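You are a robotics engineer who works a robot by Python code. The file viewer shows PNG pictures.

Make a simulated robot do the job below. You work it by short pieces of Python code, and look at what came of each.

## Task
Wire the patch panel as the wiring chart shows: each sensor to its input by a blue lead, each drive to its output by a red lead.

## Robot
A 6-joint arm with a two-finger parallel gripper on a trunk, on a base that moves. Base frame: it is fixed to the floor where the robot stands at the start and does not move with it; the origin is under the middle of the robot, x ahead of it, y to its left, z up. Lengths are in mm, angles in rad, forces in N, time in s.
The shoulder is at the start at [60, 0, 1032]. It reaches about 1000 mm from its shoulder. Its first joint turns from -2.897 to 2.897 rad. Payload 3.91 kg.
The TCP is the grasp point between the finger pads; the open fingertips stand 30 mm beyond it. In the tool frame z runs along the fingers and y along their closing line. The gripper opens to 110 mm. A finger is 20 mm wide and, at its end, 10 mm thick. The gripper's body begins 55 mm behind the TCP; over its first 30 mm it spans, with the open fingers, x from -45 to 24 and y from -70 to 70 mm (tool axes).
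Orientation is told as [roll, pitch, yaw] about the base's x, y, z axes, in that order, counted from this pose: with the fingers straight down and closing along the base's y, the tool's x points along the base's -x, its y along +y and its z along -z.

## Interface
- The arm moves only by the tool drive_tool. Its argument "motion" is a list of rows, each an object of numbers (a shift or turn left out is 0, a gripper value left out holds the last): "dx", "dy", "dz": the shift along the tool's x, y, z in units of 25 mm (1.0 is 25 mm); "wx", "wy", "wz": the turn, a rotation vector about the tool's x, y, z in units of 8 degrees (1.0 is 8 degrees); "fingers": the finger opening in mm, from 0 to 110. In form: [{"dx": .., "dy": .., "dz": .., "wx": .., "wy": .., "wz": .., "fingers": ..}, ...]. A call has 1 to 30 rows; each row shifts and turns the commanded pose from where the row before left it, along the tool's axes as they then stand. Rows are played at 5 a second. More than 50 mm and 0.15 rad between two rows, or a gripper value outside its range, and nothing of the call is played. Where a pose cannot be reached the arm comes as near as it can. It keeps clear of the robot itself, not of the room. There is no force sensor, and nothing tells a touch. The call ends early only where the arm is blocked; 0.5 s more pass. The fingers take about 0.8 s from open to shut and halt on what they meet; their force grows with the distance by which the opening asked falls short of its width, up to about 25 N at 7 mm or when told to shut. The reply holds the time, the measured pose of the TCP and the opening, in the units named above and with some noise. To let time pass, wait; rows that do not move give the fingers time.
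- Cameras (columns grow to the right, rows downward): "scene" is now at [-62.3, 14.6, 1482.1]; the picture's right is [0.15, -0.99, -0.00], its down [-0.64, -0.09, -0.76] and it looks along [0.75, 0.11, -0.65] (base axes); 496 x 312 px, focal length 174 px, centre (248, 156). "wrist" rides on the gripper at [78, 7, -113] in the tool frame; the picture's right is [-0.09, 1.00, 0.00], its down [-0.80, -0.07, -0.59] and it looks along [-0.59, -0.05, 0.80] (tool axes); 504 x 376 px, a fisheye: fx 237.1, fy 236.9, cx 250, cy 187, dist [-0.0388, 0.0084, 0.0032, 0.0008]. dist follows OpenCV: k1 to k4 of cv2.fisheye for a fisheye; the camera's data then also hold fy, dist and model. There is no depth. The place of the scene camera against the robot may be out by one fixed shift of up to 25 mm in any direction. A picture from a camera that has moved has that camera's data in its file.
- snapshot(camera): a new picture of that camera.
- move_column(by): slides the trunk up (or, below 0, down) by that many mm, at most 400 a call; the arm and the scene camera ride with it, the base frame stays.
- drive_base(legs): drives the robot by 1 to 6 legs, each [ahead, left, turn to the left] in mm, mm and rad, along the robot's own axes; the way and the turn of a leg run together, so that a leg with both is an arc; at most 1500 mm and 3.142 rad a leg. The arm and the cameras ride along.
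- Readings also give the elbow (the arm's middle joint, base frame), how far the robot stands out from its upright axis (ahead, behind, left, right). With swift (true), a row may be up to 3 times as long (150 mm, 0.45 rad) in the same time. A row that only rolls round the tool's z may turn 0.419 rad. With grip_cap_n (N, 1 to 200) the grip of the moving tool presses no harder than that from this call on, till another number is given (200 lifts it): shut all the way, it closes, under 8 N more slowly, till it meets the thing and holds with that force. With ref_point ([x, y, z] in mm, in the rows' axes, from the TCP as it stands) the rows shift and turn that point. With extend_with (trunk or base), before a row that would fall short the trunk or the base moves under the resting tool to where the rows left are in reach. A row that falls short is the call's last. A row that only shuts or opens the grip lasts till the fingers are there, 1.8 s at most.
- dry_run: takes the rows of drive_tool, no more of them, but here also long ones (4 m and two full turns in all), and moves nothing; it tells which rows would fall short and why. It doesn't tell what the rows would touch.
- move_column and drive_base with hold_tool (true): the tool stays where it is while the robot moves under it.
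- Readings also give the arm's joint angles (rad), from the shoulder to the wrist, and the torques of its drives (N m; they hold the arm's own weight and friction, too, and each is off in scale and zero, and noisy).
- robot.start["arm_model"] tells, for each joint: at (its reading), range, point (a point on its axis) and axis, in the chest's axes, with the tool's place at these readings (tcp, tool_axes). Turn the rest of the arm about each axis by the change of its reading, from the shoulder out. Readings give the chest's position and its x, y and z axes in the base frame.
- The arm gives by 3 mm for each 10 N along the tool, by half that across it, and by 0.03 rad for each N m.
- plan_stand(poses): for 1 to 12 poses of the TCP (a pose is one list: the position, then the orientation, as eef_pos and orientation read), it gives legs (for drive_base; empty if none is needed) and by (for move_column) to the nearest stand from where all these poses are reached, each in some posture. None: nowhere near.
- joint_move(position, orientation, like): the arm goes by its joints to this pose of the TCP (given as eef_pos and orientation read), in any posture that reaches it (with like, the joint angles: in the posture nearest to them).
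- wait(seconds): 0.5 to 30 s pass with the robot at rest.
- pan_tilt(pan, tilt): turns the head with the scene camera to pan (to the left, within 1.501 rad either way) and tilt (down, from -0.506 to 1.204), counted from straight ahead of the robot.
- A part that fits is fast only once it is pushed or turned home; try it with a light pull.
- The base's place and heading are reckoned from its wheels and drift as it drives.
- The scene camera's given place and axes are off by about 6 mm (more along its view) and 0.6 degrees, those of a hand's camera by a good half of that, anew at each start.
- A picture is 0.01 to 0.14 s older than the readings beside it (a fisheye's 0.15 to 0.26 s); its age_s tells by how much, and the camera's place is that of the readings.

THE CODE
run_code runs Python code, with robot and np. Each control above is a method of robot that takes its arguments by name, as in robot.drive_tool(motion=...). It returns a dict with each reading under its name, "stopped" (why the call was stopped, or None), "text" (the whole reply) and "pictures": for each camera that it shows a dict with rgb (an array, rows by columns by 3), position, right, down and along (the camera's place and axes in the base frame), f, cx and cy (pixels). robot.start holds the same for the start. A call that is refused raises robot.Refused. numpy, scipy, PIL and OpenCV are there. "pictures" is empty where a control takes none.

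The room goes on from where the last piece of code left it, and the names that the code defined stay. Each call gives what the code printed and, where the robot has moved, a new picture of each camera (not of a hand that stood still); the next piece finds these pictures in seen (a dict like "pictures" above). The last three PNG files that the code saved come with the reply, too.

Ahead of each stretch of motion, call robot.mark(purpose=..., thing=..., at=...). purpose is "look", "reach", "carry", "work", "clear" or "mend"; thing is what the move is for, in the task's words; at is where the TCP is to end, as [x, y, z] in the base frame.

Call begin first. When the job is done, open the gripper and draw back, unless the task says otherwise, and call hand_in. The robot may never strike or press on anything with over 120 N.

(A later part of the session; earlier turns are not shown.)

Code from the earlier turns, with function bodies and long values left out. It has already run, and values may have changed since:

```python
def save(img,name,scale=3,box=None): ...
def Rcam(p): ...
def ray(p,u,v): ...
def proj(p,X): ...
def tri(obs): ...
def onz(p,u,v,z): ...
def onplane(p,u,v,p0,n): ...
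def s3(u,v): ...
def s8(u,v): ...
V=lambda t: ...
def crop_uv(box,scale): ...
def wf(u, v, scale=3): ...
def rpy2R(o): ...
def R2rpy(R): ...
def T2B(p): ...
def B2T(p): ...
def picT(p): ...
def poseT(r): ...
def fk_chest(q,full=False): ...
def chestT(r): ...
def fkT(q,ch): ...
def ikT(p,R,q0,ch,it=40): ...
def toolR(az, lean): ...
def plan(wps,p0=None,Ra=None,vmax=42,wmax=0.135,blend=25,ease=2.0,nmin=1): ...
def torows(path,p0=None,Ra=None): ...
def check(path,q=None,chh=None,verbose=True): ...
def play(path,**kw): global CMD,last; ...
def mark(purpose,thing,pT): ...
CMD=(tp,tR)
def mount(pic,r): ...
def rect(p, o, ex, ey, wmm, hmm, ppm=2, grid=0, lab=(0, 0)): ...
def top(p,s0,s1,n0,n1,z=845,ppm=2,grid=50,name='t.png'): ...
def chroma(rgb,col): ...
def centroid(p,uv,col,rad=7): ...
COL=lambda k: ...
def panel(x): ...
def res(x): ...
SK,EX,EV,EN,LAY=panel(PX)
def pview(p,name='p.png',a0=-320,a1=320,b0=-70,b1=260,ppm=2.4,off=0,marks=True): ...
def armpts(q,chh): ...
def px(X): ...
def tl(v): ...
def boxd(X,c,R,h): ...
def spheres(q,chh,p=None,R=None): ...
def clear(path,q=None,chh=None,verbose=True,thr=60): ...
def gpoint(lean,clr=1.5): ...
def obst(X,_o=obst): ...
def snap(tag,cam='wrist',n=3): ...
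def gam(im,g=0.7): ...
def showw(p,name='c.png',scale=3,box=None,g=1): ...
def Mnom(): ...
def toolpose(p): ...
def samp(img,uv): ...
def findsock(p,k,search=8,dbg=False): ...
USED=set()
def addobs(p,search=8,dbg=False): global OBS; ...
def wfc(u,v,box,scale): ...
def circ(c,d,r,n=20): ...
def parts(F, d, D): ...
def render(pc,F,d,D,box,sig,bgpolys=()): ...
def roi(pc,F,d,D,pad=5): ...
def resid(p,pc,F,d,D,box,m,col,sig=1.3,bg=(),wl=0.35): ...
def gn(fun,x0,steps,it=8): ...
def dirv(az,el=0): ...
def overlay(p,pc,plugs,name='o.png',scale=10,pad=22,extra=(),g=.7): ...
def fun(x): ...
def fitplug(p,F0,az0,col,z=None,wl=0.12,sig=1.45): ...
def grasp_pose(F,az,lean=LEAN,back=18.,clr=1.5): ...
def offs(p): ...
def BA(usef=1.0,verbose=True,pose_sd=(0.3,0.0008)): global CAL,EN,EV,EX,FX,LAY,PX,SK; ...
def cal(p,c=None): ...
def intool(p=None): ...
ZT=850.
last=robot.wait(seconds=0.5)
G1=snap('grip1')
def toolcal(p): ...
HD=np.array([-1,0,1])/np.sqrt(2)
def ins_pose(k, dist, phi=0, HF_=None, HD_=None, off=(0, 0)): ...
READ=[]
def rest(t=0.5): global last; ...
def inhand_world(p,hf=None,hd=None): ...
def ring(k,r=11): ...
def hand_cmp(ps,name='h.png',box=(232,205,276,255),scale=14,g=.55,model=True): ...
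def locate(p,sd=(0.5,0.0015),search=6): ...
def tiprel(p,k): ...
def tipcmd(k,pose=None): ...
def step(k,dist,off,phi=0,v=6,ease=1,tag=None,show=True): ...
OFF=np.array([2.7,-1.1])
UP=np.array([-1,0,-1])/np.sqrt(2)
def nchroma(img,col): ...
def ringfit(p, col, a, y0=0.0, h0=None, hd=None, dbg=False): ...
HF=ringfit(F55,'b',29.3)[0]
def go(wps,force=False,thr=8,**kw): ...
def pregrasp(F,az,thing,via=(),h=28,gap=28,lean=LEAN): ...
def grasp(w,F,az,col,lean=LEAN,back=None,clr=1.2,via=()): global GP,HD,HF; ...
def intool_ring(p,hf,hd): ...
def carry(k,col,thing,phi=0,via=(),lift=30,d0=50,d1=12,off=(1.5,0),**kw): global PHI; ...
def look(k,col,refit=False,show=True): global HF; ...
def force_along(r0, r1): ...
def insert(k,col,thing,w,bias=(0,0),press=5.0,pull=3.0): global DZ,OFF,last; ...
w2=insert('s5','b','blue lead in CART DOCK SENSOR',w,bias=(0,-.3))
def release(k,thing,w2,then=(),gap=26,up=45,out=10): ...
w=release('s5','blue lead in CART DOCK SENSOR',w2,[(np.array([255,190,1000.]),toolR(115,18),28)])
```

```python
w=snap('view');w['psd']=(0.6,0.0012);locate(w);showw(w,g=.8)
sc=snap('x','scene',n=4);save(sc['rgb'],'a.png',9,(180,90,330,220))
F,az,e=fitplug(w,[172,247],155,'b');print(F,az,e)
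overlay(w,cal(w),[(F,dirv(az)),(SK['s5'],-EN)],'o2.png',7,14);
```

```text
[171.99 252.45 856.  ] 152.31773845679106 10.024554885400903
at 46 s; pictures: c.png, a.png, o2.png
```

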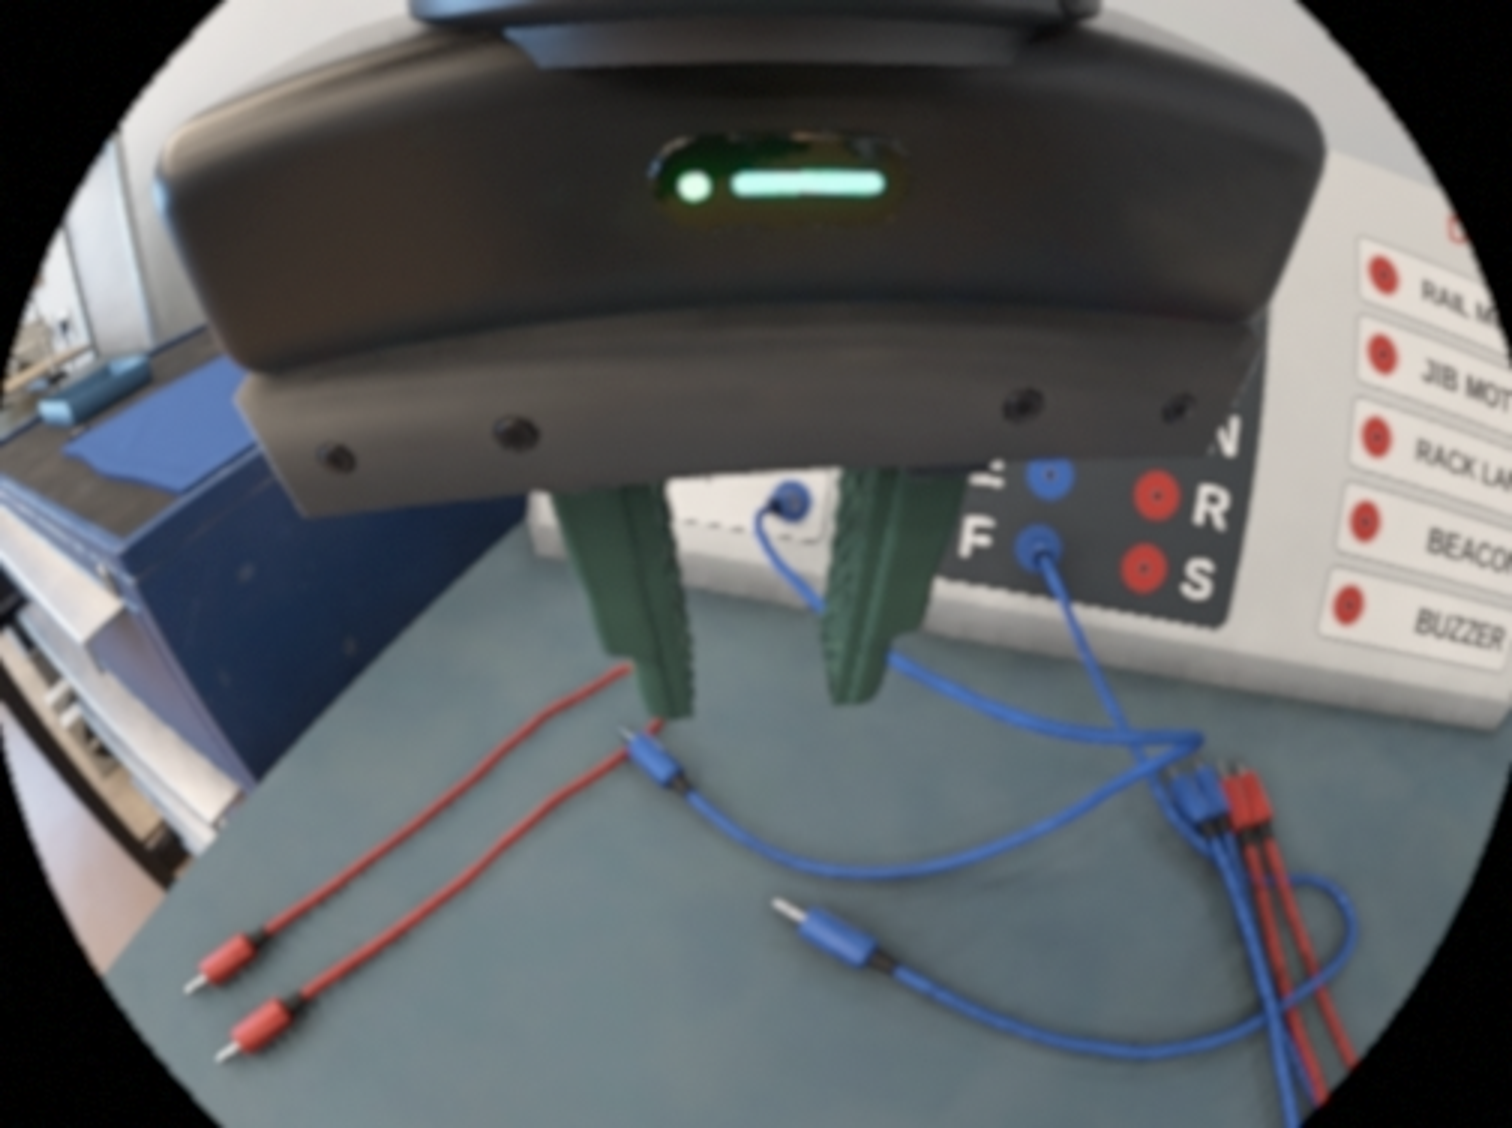

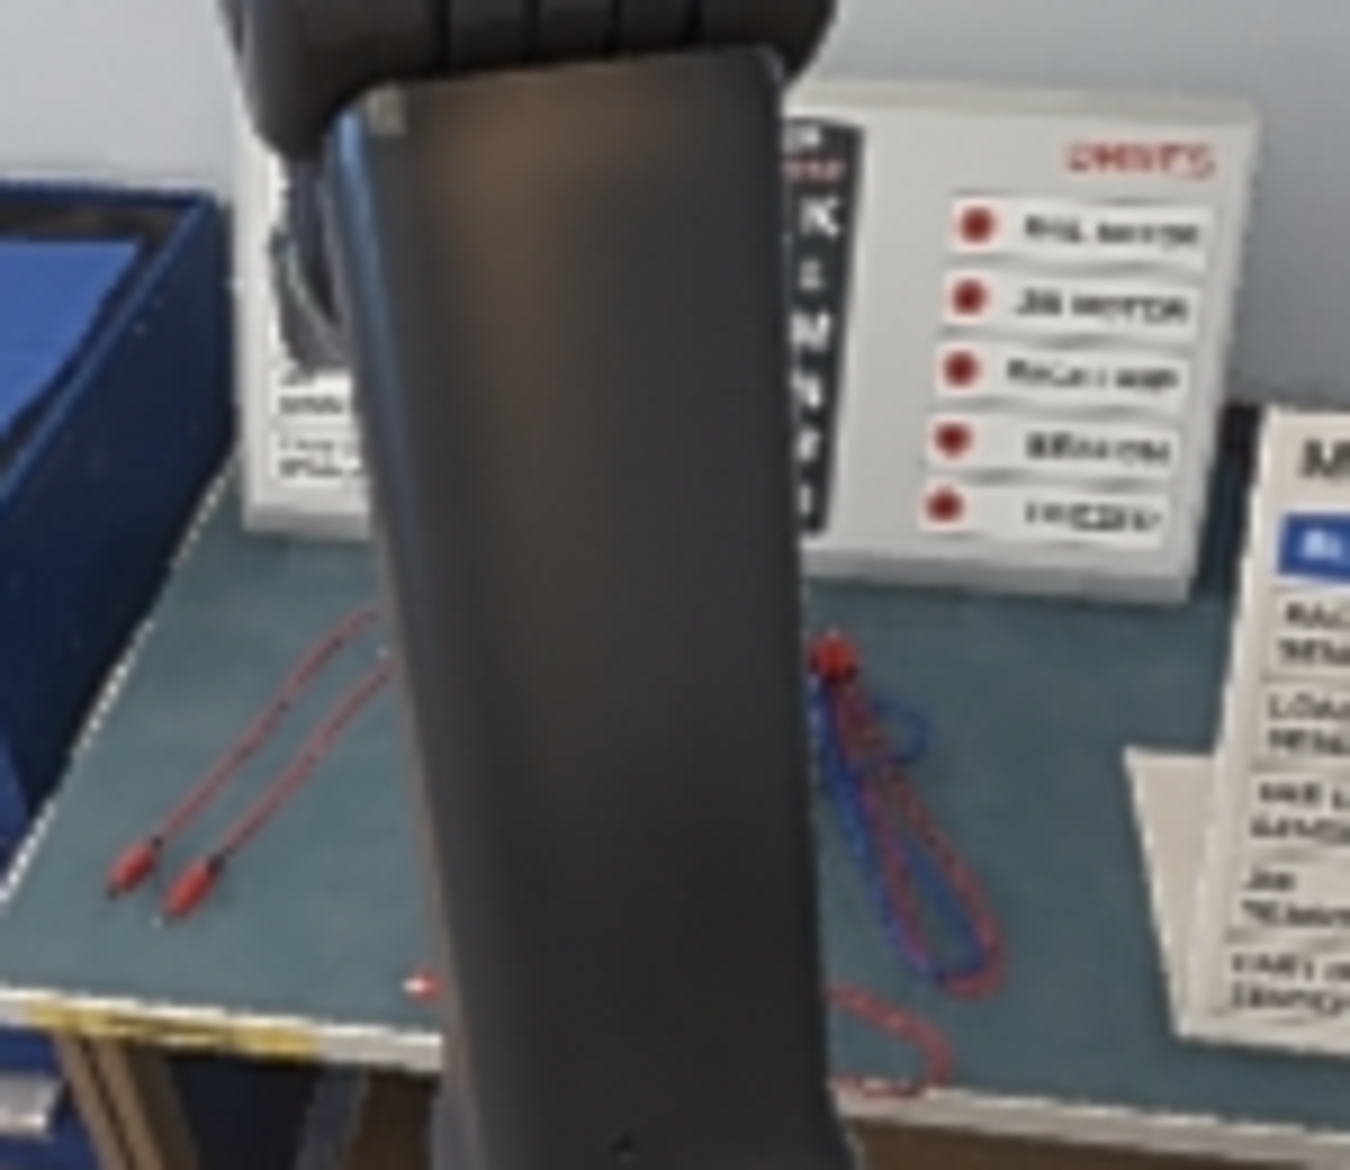

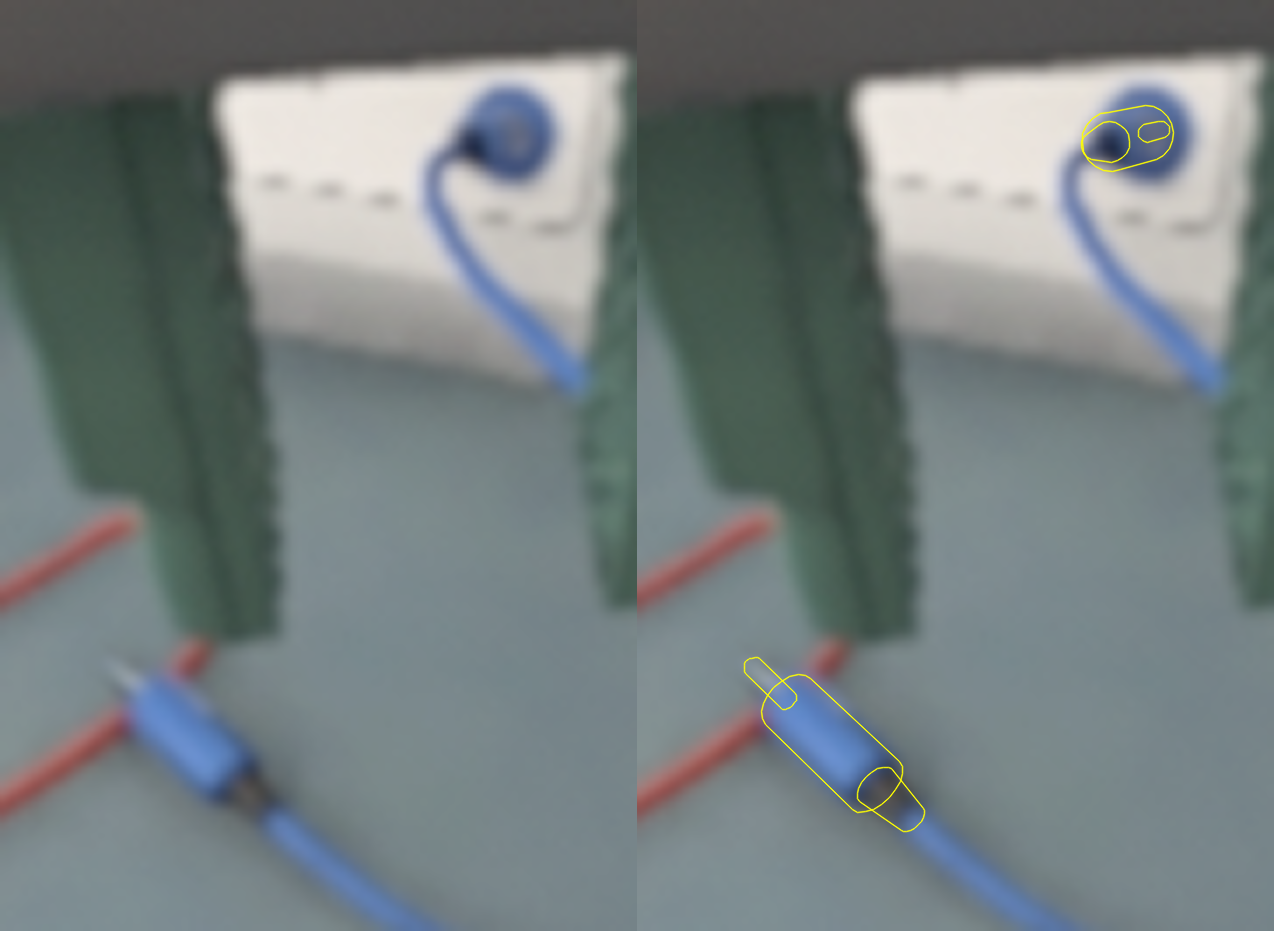

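```python
w=pregrasp(F,az,'second blue lead, other plug',gap=26)
showw(w,g=.8)
F,az,e=fitplug(w,F,az,'b');print(F,az,e)
overlay(w,cal(w),[(F,dirv(az))],'o2.png',8,25);
```

```text
rows 8 ik 0.0001 maxdq 0.34 {}
t 48.8 at [201.19 236.2  909.7 ] err [-1.48 -0.15  2.22] rot err deg [ 0.14  0.09 -0.19] gap 26.1 q [-0.22, 0.784, 0.0, 1.496, 1.157, 0.641, -1.78]
[173.85 250.53 856.  ] 152.7142290611156 10.982159716719124
at 49 s; pictures: scene, wrist, c.png, o2.png
```

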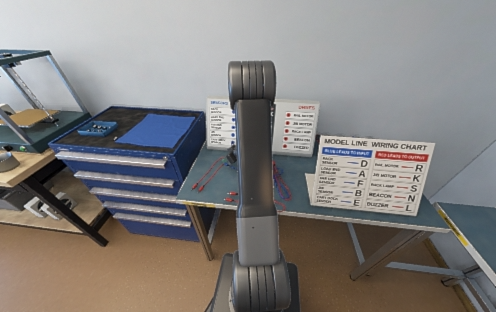

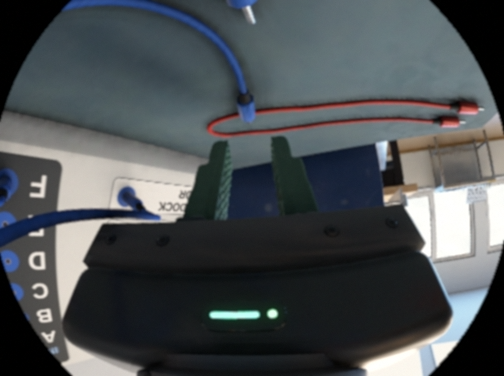

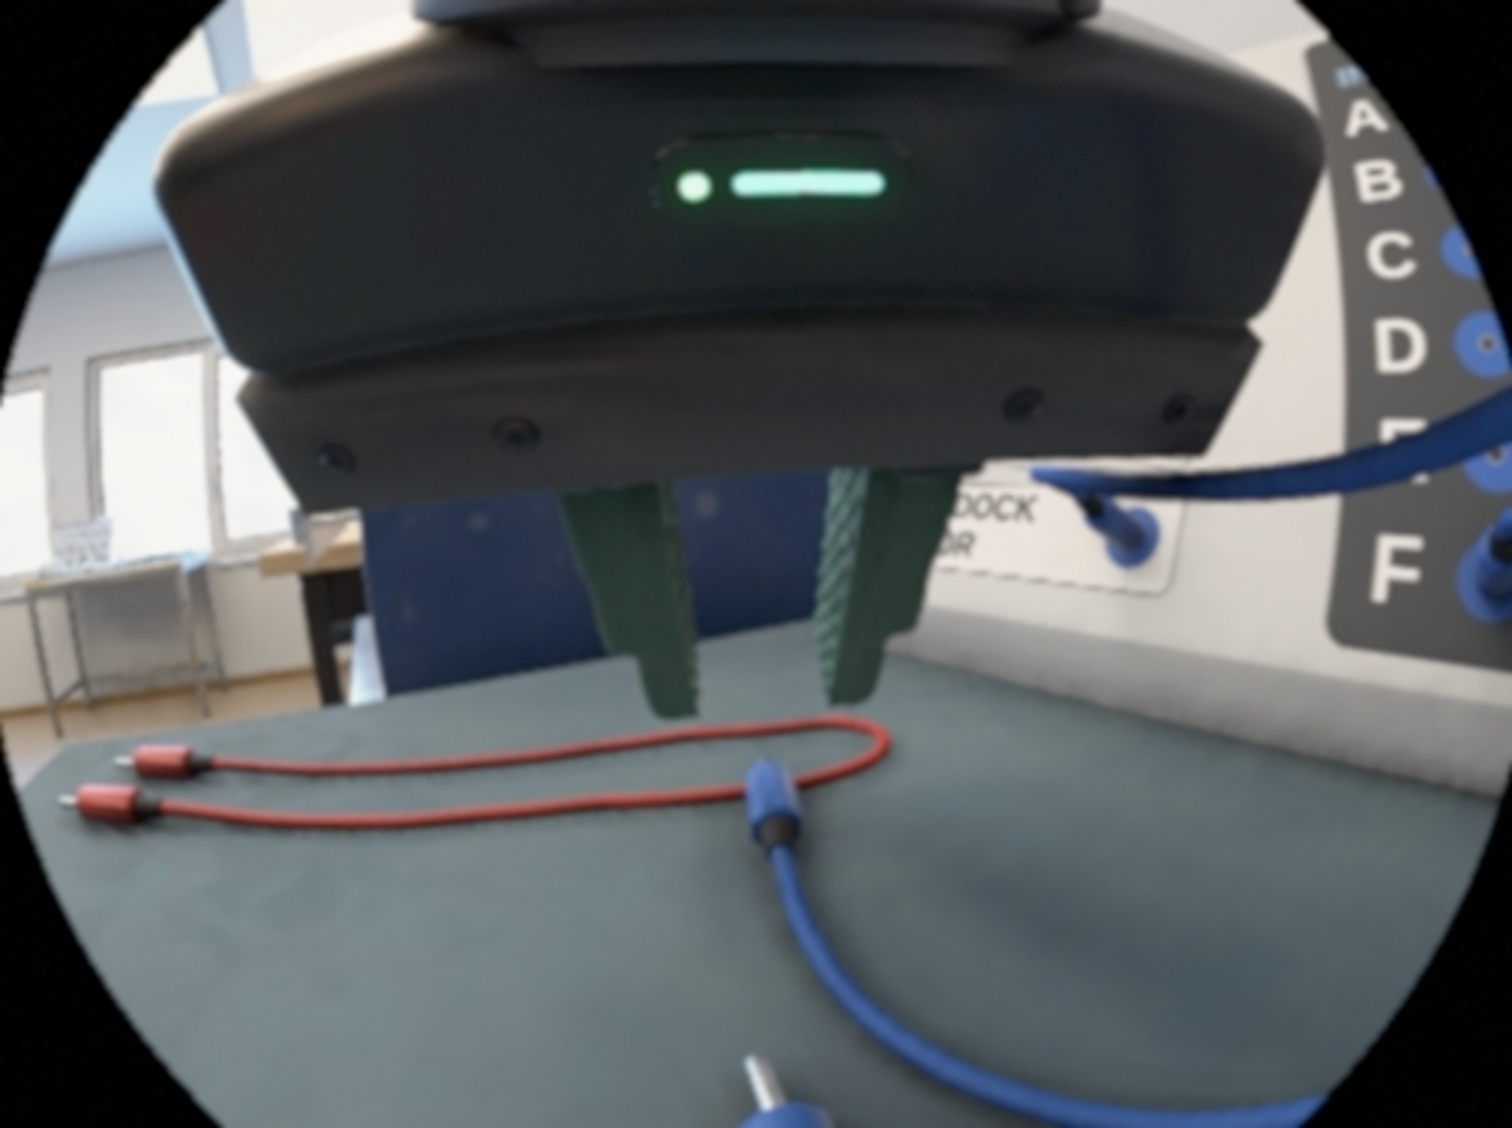

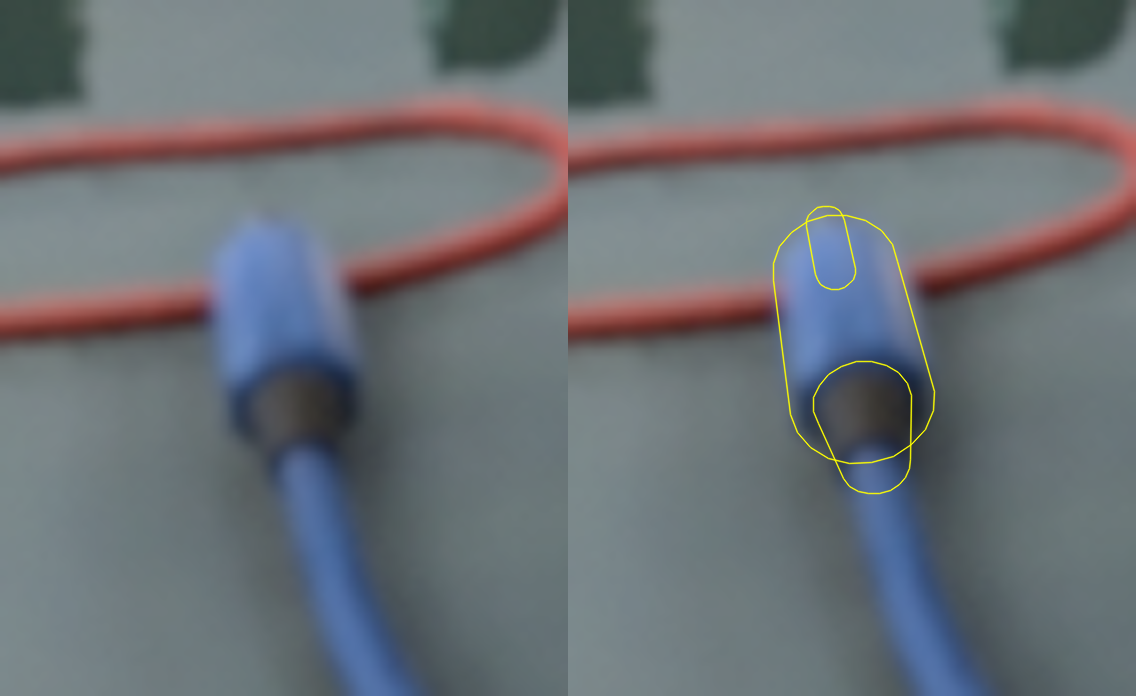

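```python
BACK=19.5
g=grasp(w,F,az,'b');hand_cmp([G1,g],scale=8)
assert 9<last['finger_gap']<11.5
w=carry('E','b','blue lead to input E',lift=80)
```

```text
t 51.2 at [201.38 235.05 881.1 ] err [-2.86 -1.34  2.51] rot err deg [-0.02  0.05 -0.  ] gap 10.1 q [-0.209, 0.843, 0.0, 1.492, 1.216, 0.634, -1.873]
gap 10.1 tool-target [-1.19  0.03  1.47] a 31.6 from table [-5.37 -0.49 40.68] ring [  0.21 -22.67] 7.2 HF [-6.29 -0.3  38.35]
rows 16 ik 0.0002 maxdq 0.27 {'table': (35, 'cam', 0)}
t 55.3 at [322.79 353.35 981.4 ] err [ 0.21 -0.42  1.46] rot err deg [-0.05  0.02  0.19] gap 10.1 q [-0.258, 0.801, 0.0, 1.208, -0.112, 0.796, 0.3]
ring [ -0.25 -22.81] 11.7 was [-6.29 -0.3  38.35]
E ['S', 'R', 'N', 'd5', 's4', 'd4', 'd3'] vis [ 2.12  1.58 13.18] [-0.08 -0.18] cmd [ 1.5   0.06 12.  ] tq [0.83, -23.81, 0.27, -8.42, -1.05, -0.3, -0.04]
at 56 s; pictures: scene, wrist, h.png, o2.png
```

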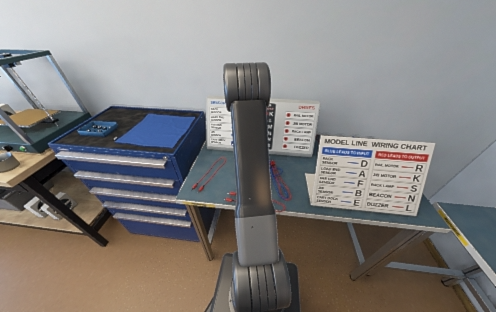

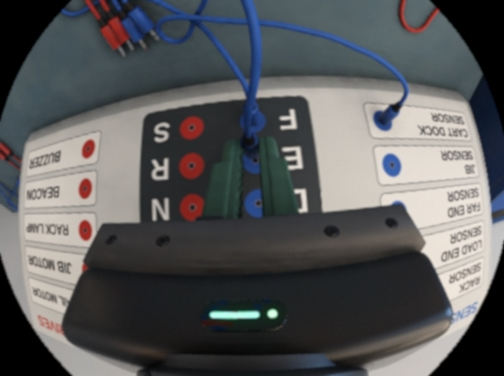

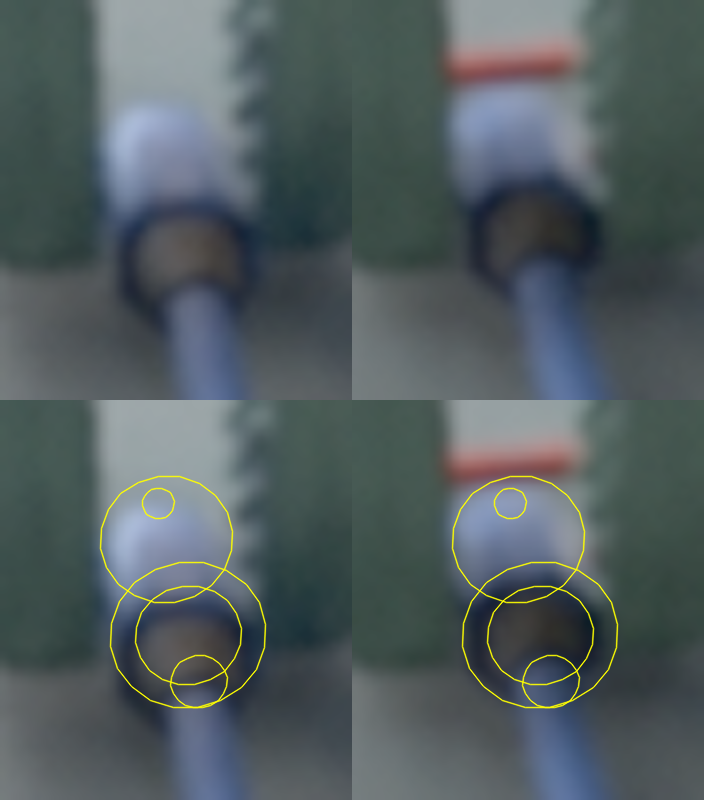

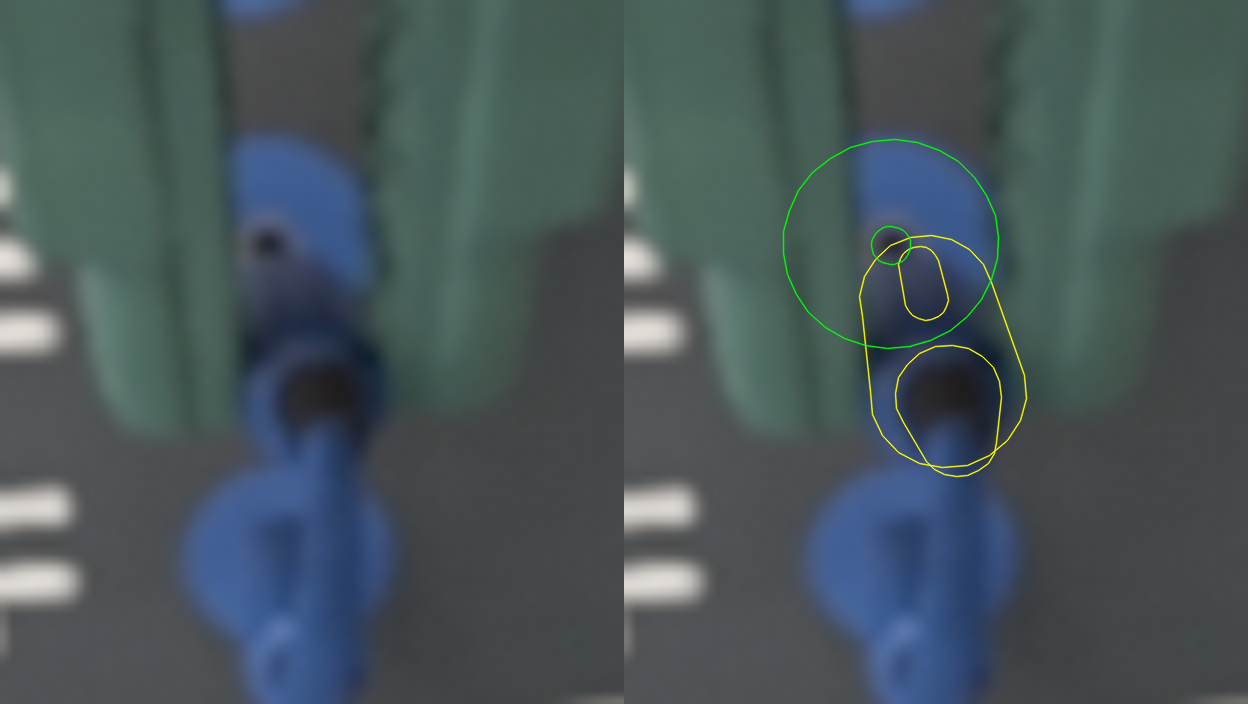

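```python
def align(k,col,w,d=3,bias=(0,0)):
    play(plan([ins_pose(k,d-w['err'][2],PHI,off=-w['err'][:2]+np.array(bias))],vmax=6,ease=1));rest()
    return look(k,col)
def insert(k,col,thing,w,bias=(0.2,-.3),press=6.5,pull=2.2):
    global OFF,DZ,last
    r0=last;OFF=-w['err'][:2]+np.array(bias);DZ=-w['err'][2]
    mark('work','press home: '+thing,ins_pose(k,-12.5,PHI)[0])
    P_=lambda d:ins_pose(k,d+DZ,PHI,off=OFF)
    path=[P_(d)+(None,) for d in ([max(w['vis'][2]-2,1.5)] if w['vis'][2]>2.5 else [])+[-1.5,-4.5,-7.5]]
    if not play(path): return None
    f=force_along(r0,last);m=tipcmd(k,poseT(last));print(' half way: force',round(f,1),'meas',m)
    if f>11 or m[2]>-3.2: print('NOT IN');return None
    play(plan([P_(-13-press)],vmax=4,ease=1));f=force_along(r0,last);print(' pressed: force',round(f,1),'meas',tipcmd(k,poseT(last)))
    mark('work','light pull: '+thing,ins_pose(k,-12.5,PHI)[0])
    play(plan([P_(-13+pull)],vmax=5,ease=1));rest()
    f=force_along(r0,last);w2=look(k,col);print(' pulled: force',round(f,1),'depth',round(w2['vis'][2],1))
    w2['force']=f;return w2
w=align('E','b',w,bias=(.2,-.3))
if np.abs(w['vis'][:2]-[.2,-.3]).max()<1.3: w2=insert('E','b','blue lead in input E',w)
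```

```text
t 56.7 at [321.3  361.25 975.7 ] err [ 0.63 -0.96  1.76] rot err deg [-0.16 -0.03  0.17] gap 10.1 q [-0.258, 0.826, 0.0, 1.178, -0.113, 0.803, 0.302]
E ['S', 'R', 'N', 'd5', 's4', 'd4', 'd3'] vis [-0.2   0.38  3.44] [-0.05 -0.12] cmd [-0.42 -1.82  1.82] tq [0.08, -23.28, 0.79, -9.04, -0.93, -0.77, -0.03]
t 58.3 at [321.45 368.46 973.6 ] err [ 0.38 -3.37  4.9 ] rot err deg [-0.28 -0.09  0.15] gap 10.0 q [-0.255, 0.85, 0.0, 1.145, -0.11, 0.815, 0.297]
 half way: force 4.4 meas [ 0.34  0.31 -3.88]
t 59.3 at [321.06 374.22 972.8 ] err [-0.02 -8.49  9.17] rot err deg [-0.96 -0.2   0.11] gap 10.0 q [-0.253, 0.871, 0.0, 1.11, -0.105, 0.841, 0.288]
 pressed: force 19.3 meas [ 0.04  1.5  -9.16]
t 60.1 at [321.03 373.86 972.5 ] err [-0.04 -0.96  5.19] rot err deg [-0.39 -0.14  0.02] gap 10.0 q [-0.255, 0.86, 0.0, 1.129, -0.112, 0.822, 0.295]
E ['S', 'R', 'N', 'd5', 's4', 'd4', 'd3', 'd2'] vis [ 0.17  0.75 -9.9 ] [ 0.08 -0.38] cmd [ -0.02  -2.49 -12.41] tq [-1.18, -21.77, 0.58, -9.37, -0.68, -1.51, 0.0]
 pulled: force 3.9 depth -9.9
at 61 s; pictures: scene, wrist, o2.png
```

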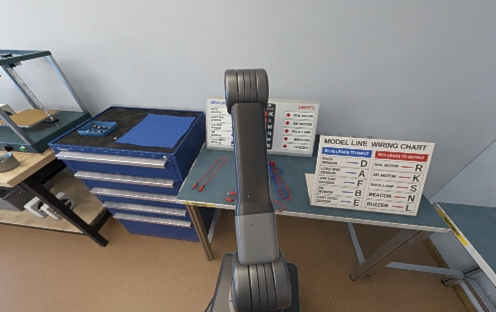

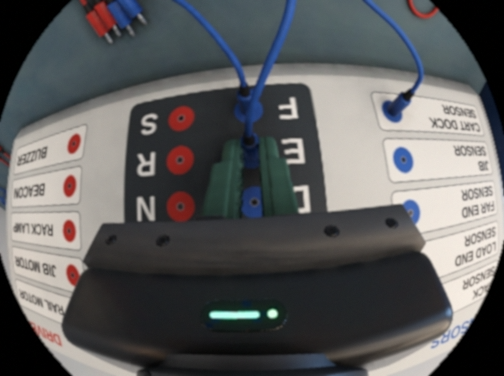

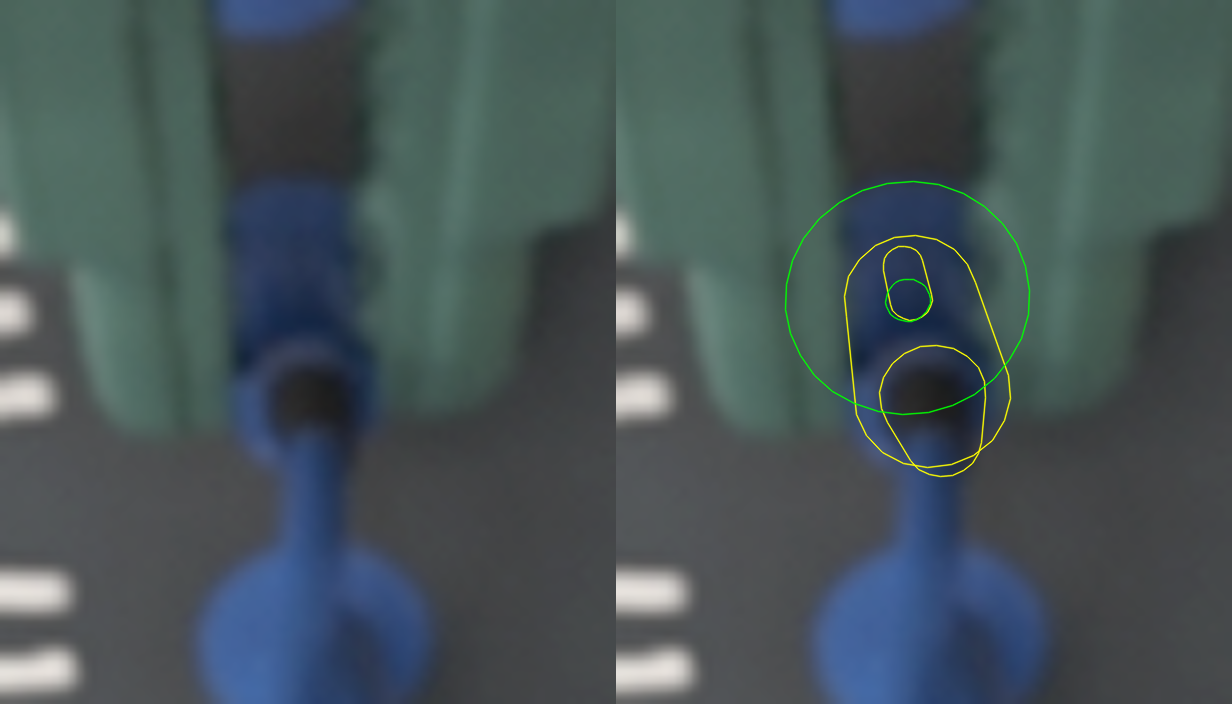

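```python
def seat(w2,k): # depth corrected by where the ring is seen against the socket's axis
    return w2['vis'][2]-(w2['vis'][1]+0.5)/0.3
r0=[x for x in READ if abs(x['clock']-57.2)<0.3][0]
play(plan([ins_pose('E',-9.9+3+DZ,PHI,off=OFF+[0,.8])],vmax=5,ease=1));rest()
w2=look('E','b',show=False);print(force_along(r0,last),seat(w2,'E'))
```

```text
t 61.2 at [321.04 373.64 972.5 ] err [-0.03  2.01  2.82] rot err deg [-0.16 -0.2   0.17] gap 10.0 q [-0.255, 0.855, 0.0, 1.136, -0.113, 0.815, 0.297]
E ['S', 'R', 'N', 'd5', 's4', 'd4', 'd3', 'd2'] vis [ 0.16  0.82 -9.77] [ 0.   -0.01] cmd [-0.02 -1.69 -8.51] tq [-1.34, -25.25, 0.54, -8.24, -0.52, -0.31, -0.02]
-3.476547817013876 -14.175879053233984
at 62 s; pictures: scene, wrist
```

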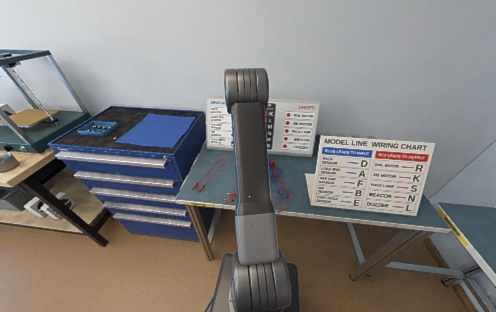

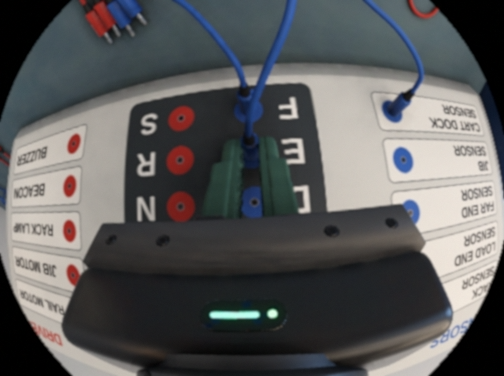

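```python
w=release('E','blue lead in input E',w2,[(np.array([420,140,1020.]),toolR(92,8),28)])
showw(w,g=.8);top(w,100,640,-20,400,z=854,ppm=2.8);
```

```text
rows 11 ik 0.0002 {'panel': (40, 'body', 0)}
t 64.5 at [ 419.26  139.61 1019.9 ] err [-0.74 -0.39 -0.1 ] rot err deg [ 0.13  0.12 -0.05] gap 27.8 q [-0.124, 0.391, 0.0, 1.707, -0.01, 0.901, 0.077]
at 65 s; pictures: scene, wrist, c.png, t.png
```

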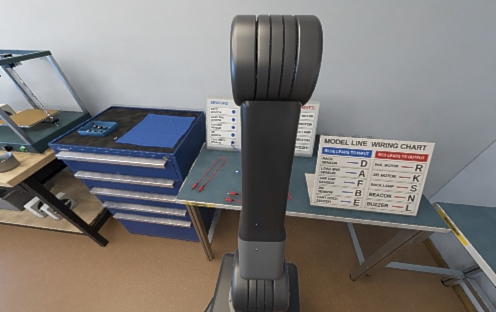

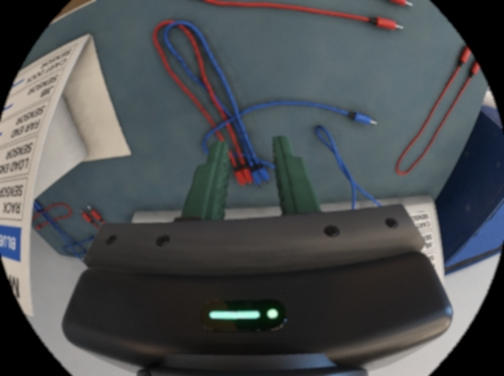

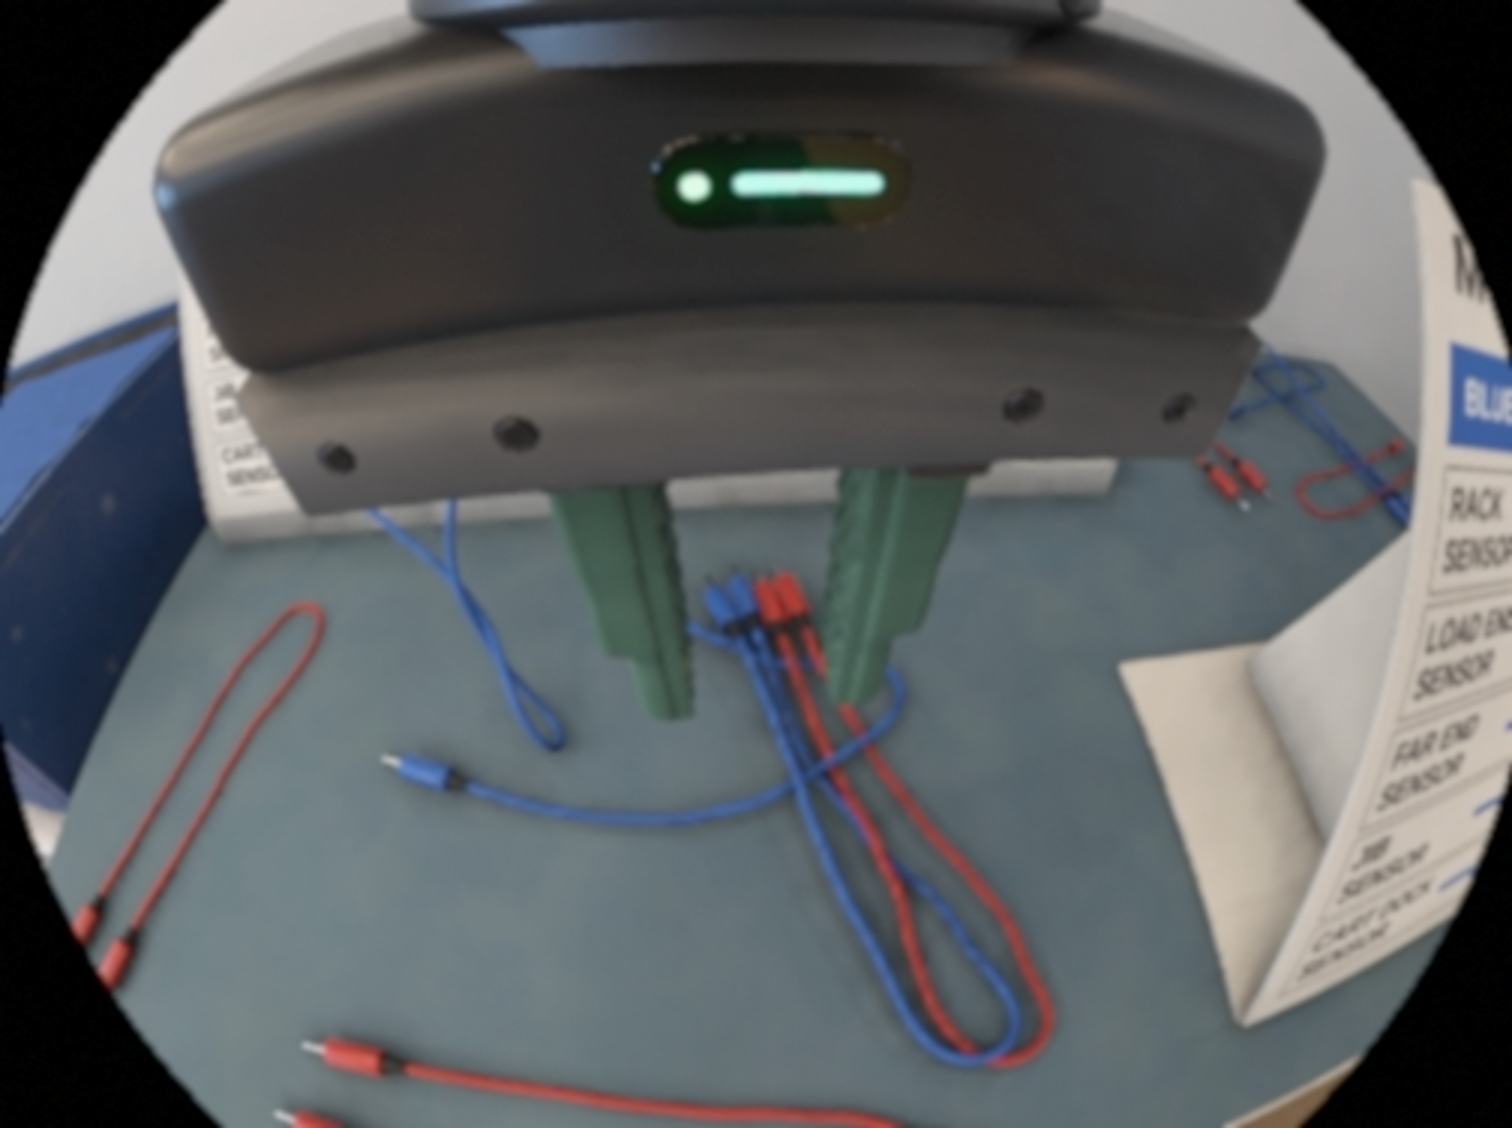

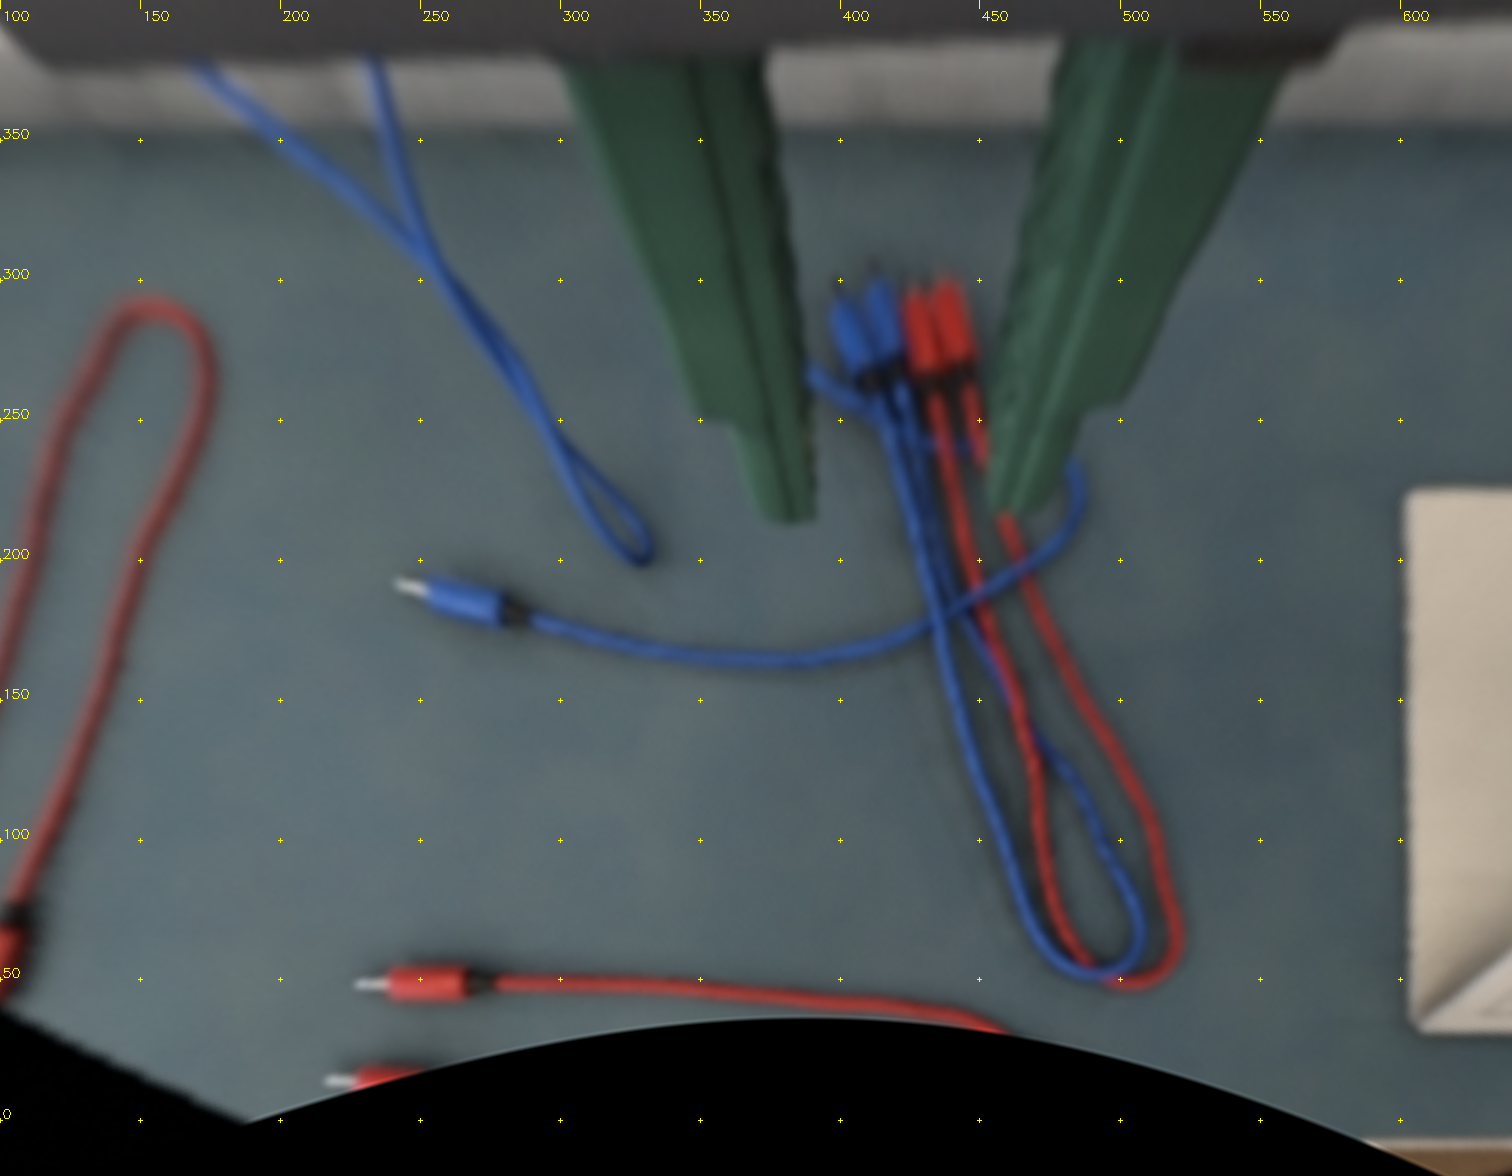

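```python
showw(w,'d.png',6,(225,180,375,370),.75)
cR=toolR(106,0);cp=np.array([447,131,ZT+30+0.8])
mark('mend','third blue lead, caught in the bunch',cp)
go([(cp+[0,0,25],cR,17)]);rest()
w=snap('cable');showw(w,g=.8);top(w,380,540,40,220,z=854,ppm=6,grid=10*2);print(toolcal(w)[0]-CMD[0])
```

```text
rows 5 ik 0.0 maxdq 0.11 {}
t 66.5 at [446.94 129.34 905.9 ] err [-0.06 -1.66  0.1 ] rot err deg [-0.14  0.08 -0.31] gap 17.1 q [-0.058, 0.637, 0.0, 1.747, 0.002, 0.759, -0.239]
[-0.21 -0.48  0.65]
at 67 s; pictures: scene, wrist, d.png, c.png, t.png
```

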